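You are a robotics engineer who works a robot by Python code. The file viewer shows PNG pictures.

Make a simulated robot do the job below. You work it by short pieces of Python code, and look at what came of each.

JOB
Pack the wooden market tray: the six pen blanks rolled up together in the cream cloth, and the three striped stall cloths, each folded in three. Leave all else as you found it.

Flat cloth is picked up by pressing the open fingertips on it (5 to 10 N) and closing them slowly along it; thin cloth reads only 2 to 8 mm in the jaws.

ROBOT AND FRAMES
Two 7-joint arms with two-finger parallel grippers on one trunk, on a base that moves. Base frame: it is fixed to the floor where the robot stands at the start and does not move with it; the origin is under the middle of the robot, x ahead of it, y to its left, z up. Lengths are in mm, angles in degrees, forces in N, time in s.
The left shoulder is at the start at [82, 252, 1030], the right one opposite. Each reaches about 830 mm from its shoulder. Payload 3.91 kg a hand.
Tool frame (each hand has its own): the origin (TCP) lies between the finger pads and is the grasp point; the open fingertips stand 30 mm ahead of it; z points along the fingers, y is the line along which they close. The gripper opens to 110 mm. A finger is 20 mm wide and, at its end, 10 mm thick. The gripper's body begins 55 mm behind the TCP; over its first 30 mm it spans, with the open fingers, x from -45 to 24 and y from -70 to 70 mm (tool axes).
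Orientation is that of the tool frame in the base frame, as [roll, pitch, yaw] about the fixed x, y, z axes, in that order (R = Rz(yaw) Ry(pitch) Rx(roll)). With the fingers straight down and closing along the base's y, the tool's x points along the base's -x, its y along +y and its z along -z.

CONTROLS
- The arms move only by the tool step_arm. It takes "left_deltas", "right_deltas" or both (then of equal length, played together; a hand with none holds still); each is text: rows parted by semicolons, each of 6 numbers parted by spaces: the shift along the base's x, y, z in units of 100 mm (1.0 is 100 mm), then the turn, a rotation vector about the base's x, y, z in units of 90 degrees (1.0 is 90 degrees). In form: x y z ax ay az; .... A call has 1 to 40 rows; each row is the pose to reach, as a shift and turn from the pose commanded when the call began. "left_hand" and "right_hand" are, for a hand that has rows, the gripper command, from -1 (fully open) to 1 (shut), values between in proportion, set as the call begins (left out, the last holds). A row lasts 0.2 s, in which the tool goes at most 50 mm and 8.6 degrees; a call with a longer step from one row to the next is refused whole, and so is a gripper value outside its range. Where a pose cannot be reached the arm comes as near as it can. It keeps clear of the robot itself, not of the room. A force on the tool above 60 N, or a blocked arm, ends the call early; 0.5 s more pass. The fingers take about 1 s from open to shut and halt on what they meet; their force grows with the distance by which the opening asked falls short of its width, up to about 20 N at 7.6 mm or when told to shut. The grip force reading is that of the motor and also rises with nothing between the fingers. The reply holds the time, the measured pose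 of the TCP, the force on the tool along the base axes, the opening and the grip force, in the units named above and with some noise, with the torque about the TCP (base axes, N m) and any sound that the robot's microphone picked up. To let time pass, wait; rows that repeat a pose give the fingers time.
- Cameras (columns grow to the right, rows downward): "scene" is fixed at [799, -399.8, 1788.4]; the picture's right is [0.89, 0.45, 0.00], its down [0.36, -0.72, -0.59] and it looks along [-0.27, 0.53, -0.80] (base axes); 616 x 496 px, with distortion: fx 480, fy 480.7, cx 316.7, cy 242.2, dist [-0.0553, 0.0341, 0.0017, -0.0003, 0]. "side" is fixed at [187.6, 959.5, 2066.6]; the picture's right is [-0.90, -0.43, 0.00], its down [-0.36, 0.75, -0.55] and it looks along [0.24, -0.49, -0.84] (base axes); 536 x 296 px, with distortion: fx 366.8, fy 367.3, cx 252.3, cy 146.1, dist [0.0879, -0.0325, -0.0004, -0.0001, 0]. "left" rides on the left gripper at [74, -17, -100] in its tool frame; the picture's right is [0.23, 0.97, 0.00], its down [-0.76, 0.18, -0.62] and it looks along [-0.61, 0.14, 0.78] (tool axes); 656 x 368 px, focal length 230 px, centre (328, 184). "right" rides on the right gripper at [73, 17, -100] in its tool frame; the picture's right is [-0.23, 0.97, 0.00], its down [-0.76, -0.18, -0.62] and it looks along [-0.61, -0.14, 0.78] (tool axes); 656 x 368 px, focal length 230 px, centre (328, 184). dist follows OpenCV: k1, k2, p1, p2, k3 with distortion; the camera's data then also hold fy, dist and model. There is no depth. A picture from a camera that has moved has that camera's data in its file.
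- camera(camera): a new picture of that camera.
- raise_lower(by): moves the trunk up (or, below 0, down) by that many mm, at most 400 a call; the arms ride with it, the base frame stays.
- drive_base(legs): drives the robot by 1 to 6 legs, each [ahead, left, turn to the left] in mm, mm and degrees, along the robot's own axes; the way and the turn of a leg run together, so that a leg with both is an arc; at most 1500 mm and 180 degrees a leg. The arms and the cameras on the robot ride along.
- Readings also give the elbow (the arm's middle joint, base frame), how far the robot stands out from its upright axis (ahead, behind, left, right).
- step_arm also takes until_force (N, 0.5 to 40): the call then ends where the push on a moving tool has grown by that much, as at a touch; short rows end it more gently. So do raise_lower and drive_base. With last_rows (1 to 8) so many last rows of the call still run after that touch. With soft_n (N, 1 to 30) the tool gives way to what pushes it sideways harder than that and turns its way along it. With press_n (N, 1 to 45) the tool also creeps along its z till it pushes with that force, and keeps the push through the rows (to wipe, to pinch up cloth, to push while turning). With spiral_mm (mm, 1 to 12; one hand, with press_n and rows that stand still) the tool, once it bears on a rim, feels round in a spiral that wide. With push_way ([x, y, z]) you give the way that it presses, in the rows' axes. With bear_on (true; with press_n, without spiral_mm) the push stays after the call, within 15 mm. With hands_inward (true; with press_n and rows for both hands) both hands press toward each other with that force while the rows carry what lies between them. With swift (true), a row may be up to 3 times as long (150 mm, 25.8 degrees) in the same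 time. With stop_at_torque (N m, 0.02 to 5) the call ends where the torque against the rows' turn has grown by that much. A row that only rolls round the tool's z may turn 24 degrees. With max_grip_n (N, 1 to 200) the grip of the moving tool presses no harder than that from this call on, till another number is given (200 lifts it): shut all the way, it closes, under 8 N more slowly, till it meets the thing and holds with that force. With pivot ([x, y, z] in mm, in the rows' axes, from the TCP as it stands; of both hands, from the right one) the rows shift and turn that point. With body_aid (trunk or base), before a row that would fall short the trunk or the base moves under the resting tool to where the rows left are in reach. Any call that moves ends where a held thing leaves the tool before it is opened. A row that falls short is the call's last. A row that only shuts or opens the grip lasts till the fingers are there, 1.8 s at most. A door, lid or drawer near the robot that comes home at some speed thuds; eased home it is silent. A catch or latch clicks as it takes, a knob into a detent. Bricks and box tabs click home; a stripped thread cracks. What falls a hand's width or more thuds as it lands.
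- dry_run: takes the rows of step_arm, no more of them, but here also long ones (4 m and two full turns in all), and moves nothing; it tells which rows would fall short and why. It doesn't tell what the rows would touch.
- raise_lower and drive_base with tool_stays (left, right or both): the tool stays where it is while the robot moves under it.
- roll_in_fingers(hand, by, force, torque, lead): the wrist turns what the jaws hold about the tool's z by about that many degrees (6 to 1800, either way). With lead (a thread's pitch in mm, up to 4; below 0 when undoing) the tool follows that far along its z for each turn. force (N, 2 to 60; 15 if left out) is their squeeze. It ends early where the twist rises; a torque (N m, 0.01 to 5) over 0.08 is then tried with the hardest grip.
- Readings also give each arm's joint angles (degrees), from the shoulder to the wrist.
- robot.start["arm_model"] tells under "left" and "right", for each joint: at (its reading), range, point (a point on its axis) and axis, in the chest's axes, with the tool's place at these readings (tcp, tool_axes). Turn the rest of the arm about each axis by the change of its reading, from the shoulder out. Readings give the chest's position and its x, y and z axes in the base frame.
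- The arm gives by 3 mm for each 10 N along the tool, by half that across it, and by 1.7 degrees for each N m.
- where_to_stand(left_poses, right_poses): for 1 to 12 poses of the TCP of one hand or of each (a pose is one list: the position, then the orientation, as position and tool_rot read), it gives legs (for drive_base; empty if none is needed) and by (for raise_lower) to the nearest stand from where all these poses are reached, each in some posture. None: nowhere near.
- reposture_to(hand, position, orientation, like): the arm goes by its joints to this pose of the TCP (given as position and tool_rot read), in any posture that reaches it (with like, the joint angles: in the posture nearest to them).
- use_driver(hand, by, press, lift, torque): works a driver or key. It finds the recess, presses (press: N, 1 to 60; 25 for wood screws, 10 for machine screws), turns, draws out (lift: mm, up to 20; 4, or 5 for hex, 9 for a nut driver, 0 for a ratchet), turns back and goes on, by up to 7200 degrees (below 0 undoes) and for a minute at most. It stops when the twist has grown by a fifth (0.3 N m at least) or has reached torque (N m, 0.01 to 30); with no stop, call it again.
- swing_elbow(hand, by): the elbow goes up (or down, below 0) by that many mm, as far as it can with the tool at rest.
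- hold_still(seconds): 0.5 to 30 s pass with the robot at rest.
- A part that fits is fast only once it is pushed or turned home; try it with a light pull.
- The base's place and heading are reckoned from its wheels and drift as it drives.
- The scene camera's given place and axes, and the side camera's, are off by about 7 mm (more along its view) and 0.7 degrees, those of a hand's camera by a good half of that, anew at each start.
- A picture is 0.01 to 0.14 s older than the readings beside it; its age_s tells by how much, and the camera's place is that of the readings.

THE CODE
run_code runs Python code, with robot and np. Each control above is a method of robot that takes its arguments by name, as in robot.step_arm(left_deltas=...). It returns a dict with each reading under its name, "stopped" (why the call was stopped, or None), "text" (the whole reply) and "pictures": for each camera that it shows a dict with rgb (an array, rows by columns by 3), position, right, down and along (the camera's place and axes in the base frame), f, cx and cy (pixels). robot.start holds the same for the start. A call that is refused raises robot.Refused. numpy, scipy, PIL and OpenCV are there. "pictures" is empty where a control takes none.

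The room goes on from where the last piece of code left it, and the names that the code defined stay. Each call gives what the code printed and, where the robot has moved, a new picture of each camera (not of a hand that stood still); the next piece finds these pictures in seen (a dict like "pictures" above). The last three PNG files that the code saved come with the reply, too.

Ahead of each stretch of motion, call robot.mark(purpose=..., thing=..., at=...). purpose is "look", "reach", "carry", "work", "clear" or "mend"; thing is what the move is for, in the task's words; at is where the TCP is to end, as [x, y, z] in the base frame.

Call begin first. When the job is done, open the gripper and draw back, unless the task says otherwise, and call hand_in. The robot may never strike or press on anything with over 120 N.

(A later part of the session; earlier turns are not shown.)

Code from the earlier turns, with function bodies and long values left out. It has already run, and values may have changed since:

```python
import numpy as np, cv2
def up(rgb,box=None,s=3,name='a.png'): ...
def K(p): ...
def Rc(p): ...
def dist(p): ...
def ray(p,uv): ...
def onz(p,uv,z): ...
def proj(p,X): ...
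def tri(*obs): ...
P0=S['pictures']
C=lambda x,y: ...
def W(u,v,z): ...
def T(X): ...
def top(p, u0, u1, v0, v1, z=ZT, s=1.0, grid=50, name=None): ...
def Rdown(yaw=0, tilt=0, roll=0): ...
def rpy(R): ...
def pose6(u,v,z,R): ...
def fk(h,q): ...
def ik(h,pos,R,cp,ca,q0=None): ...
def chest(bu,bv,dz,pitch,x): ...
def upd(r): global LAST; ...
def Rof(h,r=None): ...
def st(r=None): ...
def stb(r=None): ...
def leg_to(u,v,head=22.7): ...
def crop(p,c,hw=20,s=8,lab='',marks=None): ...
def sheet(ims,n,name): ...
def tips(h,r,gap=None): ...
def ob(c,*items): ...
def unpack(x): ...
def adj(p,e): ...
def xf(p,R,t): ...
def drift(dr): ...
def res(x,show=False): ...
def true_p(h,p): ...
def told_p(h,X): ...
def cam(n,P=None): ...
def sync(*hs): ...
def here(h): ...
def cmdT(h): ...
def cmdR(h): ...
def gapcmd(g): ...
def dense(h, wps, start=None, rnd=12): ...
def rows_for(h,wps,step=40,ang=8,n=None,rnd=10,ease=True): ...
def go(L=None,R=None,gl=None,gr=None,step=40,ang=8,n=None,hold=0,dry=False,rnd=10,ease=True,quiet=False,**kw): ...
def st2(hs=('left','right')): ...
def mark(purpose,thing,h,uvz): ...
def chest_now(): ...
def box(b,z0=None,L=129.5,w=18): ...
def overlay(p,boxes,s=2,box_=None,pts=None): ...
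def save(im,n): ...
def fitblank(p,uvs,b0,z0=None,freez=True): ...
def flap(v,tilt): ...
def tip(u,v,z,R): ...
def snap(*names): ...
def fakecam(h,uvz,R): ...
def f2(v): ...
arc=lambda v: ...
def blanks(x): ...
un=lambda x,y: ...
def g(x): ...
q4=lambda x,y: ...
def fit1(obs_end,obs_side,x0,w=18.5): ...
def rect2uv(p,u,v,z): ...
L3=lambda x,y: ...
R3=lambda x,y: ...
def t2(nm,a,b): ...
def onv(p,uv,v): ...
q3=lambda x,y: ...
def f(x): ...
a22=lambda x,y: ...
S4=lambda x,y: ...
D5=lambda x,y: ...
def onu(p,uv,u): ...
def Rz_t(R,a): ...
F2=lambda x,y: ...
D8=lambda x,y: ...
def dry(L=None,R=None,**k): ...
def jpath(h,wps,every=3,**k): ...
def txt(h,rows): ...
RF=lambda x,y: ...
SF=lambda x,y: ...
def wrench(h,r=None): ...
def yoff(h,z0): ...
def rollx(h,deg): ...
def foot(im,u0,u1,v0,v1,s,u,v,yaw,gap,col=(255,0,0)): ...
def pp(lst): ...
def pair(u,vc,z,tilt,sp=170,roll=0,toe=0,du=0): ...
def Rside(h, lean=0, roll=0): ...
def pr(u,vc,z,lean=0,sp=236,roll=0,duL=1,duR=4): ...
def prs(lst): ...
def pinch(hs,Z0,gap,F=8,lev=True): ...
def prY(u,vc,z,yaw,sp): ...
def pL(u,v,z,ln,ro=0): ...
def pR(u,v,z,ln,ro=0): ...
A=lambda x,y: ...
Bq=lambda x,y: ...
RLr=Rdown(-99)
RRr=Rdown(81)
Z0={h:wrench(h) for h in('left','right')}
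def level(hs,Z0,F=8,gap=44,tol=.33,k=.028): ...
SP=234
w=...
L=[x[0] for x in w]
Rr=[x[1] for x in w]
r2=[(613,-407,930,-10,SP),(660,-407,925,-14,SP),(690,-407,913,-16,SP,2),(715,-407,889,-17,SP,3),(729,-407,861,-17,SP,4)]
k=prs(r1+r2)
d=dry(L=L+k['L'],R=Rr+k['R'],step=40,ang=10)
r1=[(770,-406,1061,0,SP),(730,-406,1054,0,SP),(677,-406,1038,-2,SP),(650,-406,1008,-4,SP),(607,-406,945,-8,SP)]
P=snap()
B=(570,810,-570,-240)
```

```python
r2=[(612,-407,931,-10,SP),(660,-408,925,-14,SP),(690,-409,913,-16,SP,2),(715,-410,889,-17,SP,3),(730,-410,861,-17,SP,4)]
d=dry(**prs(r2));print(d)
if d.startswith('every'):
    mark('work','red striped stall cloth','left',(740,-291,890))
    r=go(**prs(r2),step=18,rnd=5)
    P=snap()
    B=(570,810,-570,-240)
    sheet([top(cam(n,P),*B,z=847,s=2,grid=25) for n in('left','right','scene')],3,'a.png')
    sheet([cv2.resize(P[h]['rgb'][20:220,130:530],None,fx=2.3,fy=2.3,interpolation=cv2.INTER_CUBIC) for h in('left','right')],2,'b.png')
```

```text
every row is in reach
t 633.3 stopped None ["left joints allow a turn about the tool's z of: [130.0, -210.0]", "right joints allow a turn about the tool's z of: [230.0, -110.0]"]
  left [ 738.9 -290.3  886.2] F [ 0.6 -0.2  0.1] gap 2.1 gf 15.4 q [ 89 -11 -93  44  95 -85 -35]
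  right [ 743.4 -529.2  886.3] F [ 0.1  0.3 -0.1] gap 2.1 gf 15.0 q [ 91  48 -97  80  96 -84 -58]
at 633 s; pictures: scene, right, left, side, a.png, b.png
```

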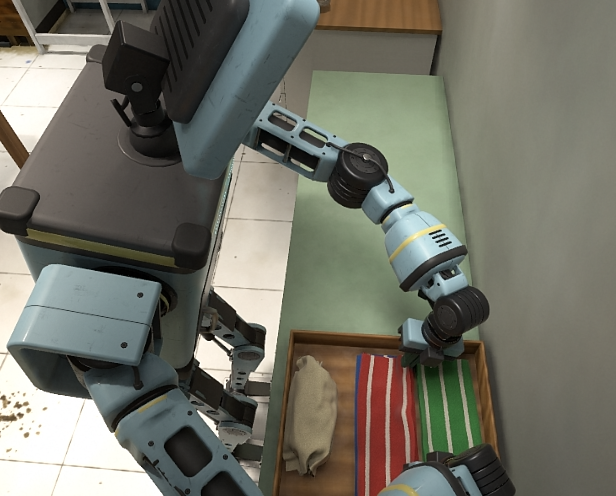

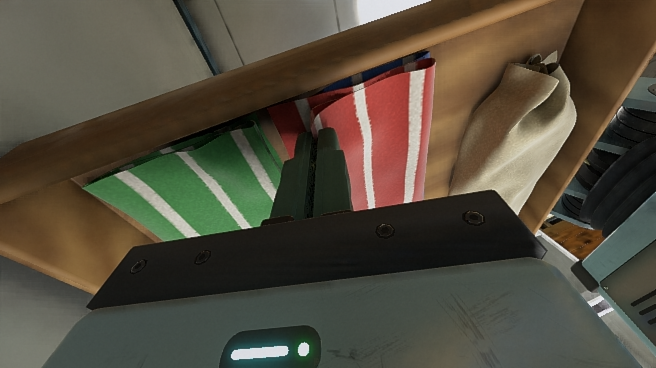

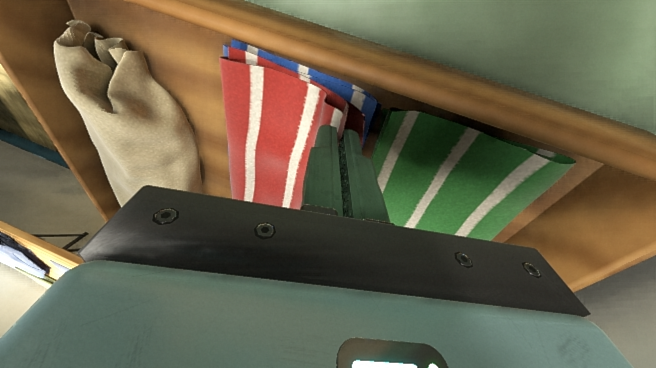

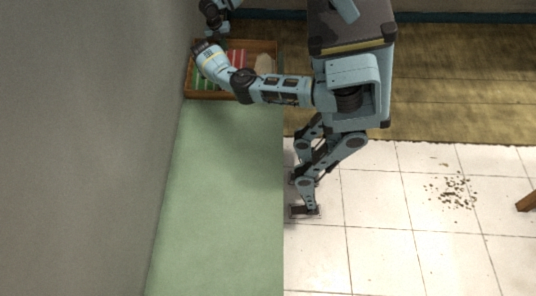

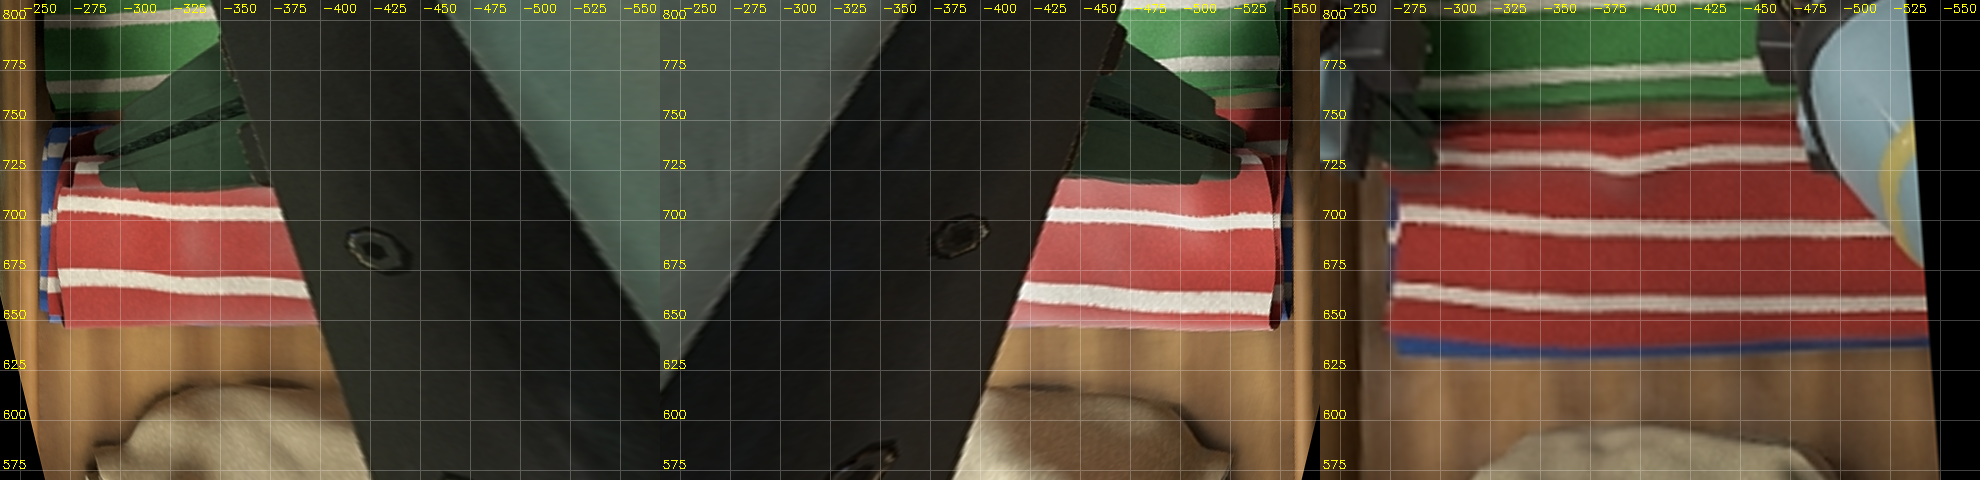

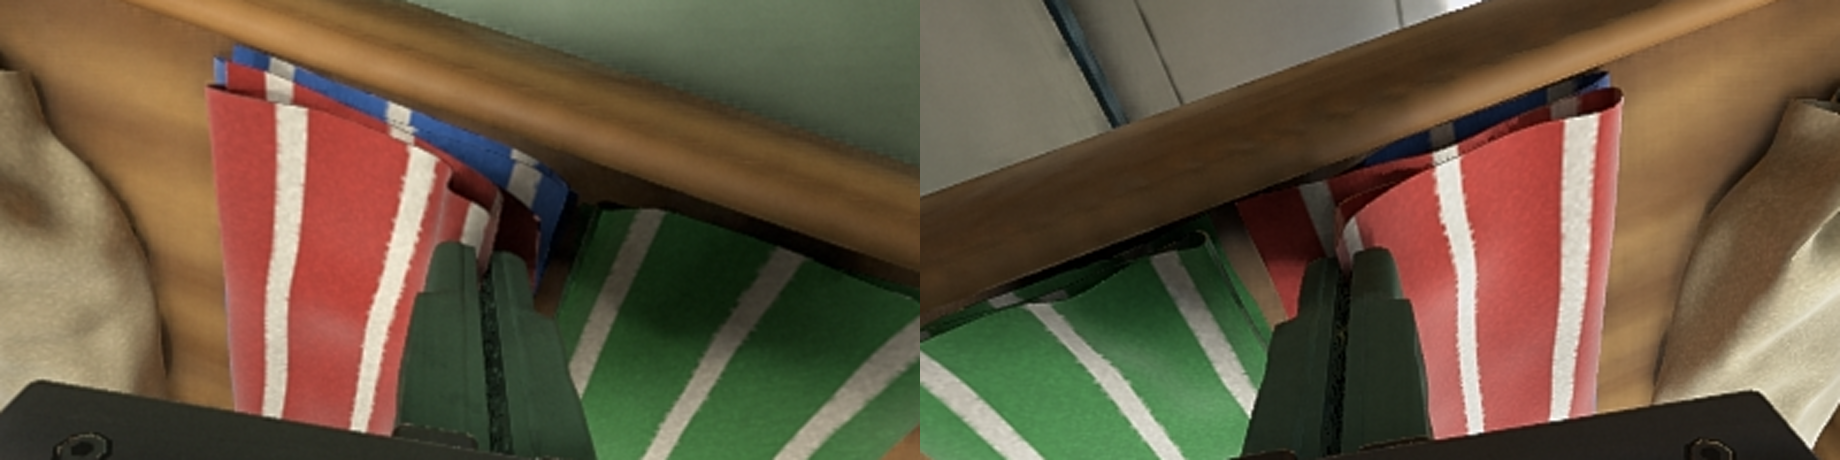

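```python
mark('clear','red striped stall cloth','left',(660,-150,1090))
go(**prs([(731,-410,859,-17,SP,4)]),n=2,gl=26,gr=26,quiet=True)
L=[pL(739,-291,892,-15,4),pL(732,-280,945,-8,3),pL(670,-170,1050,0,5)]
Rr=[pR(739,-529,892,-15,4),pR(732,-535,945,-8,3),pR(660,-610,1050,0,0)]
d=dry(L=L,R=Rr);print(d)
if d.startswith('every'):
    r=go(L=L,R=Rr,step=34,gl=60,gr=60) if False else go(L=L[:1],R=Rr[:1],step=30,ease=False,quiet=True)
    r=go(L=L[1:],R=Rr[1:],step=36,gl=110,gr=110)
    P=snap()
    B=(470,910,-600,-220)
    sheet([top(cam(n,P),*B,z=842,s=1.7,grid=50) for n in('left','right','scene')],3,'a.png')
    sheet([cv2.resize(P[h]['rgb'][0:230,100:560],None,fx=2,fy=2,interpolation=cv2.INTER_CUBIC) for h in('left','right')],2,'b.png')
```

```text
every row is in reach
t 637.0 stopped None ["left joints allow a turn about the tool's z of: [160.0, -180.0]", "right joints allow a turn about the tool's z of: [220.0, -110.0]"]
  left [ 670.6 -166.3 1076.5] F [ 0.3 -0.5 -0.1] gap 110.0 gf 0.0 q [108  22 -87 108  95 -88  -4]
  right [ 664.4 -611.  1076.6] F [0.4 0.3 0. ] gap 110.0 gf 0.1 q [107  78 -86 115  93 -96 -53]
at 637 s; pictures: scene, right, left, side, a.png, b.png
```

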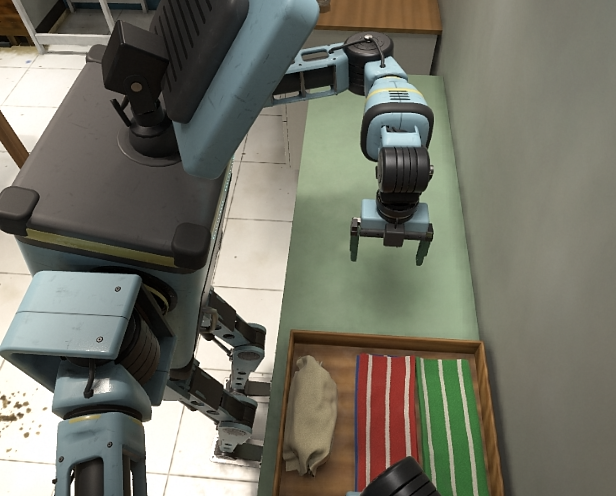

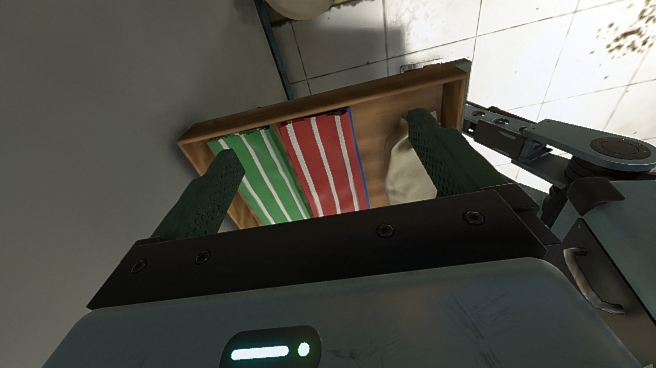

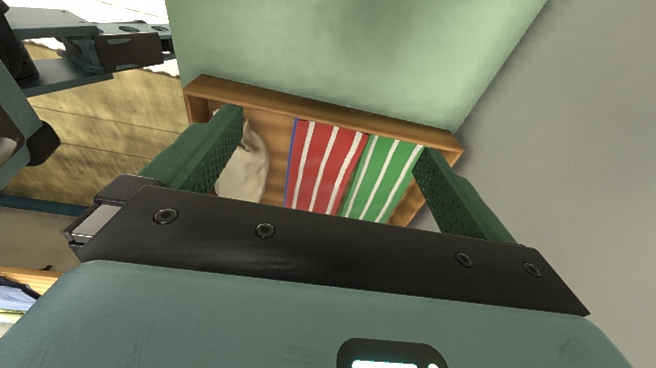

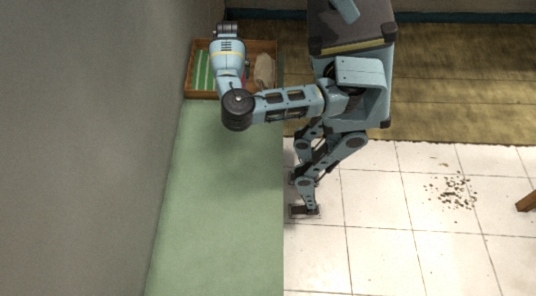

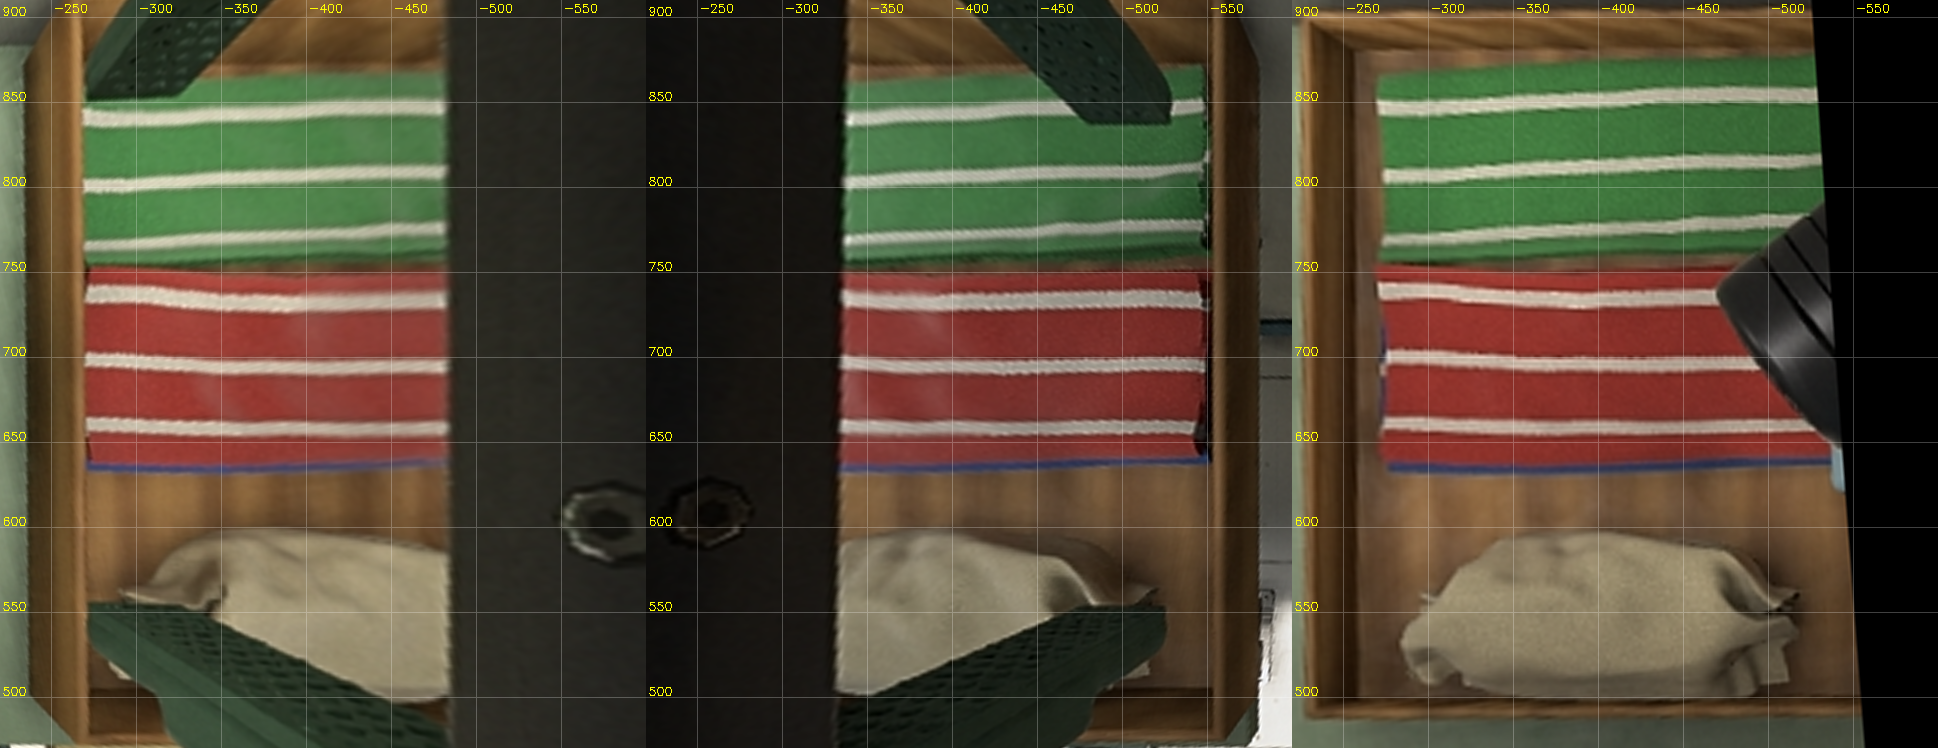

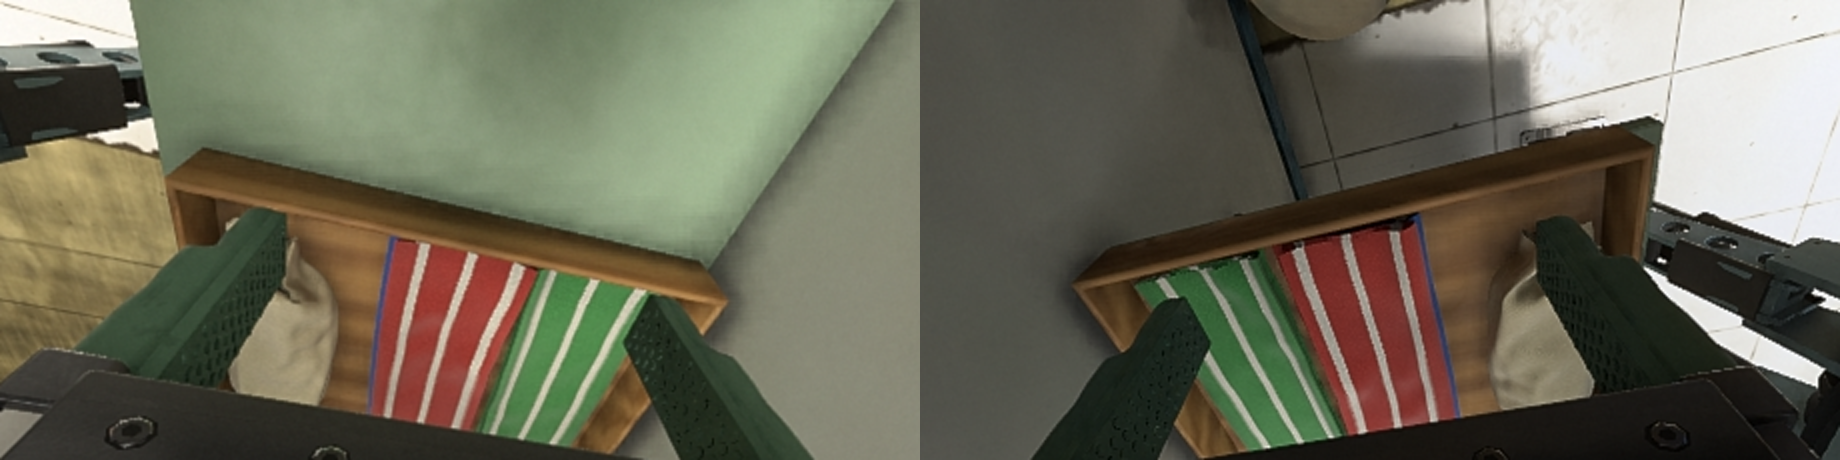

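```python
P=snap('scene','side')
sheet([cv2.resize(x['scene']['rgb'],None,fx=1.5,fy=1.5,interpolation=cv2.INTER_CUBIC) for x in(P0,P)],2,'a.png')
sheet([cv2.resize(x['side']['rgb'],None,fx=1.7,fy=1.7,interpolation=cv2.INTER_CUBIC) for x in(P0,P)],2,'b.png')
```

```text
at 637 s; pictures: a.png, b.png
```

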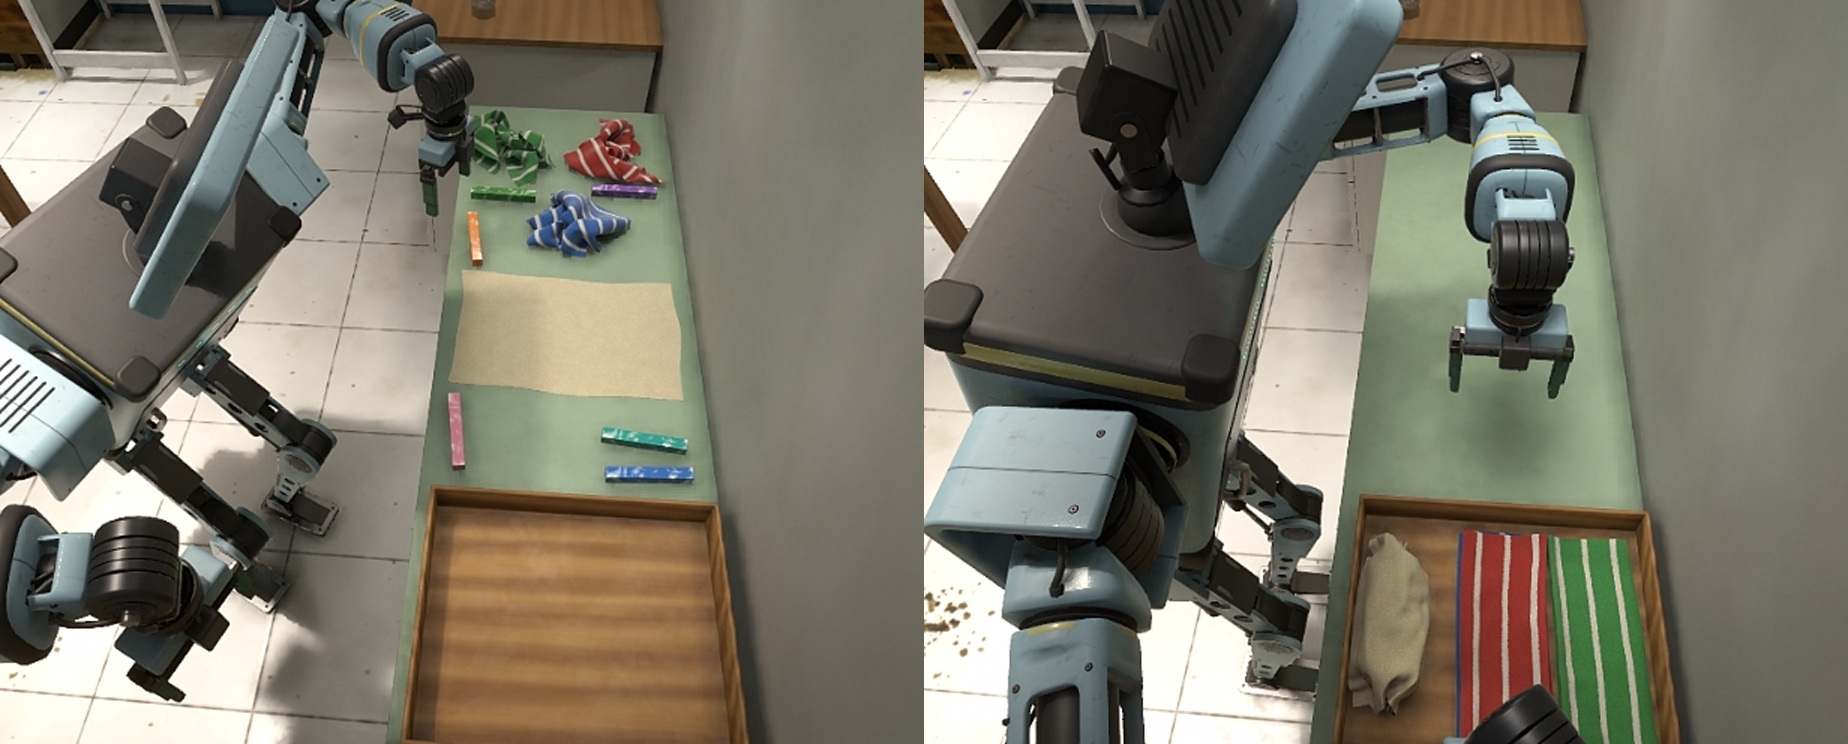

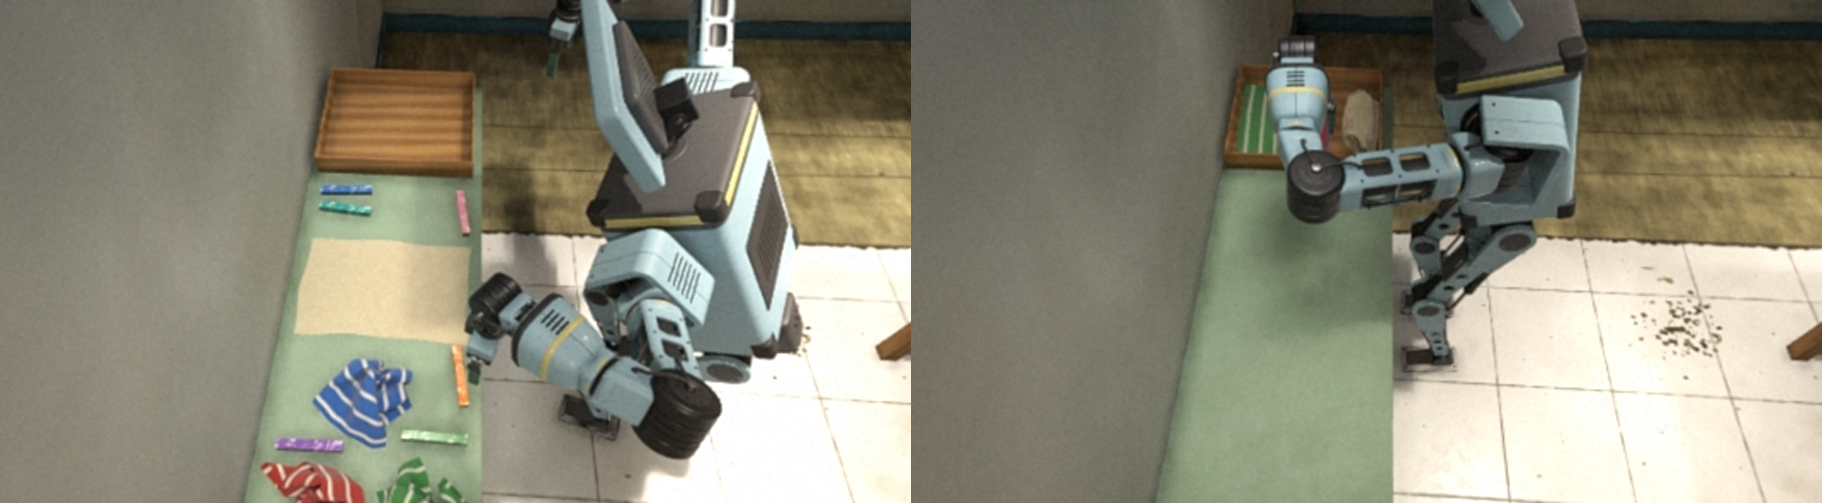

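Request:
hand_in()

```text
Handed in.
```

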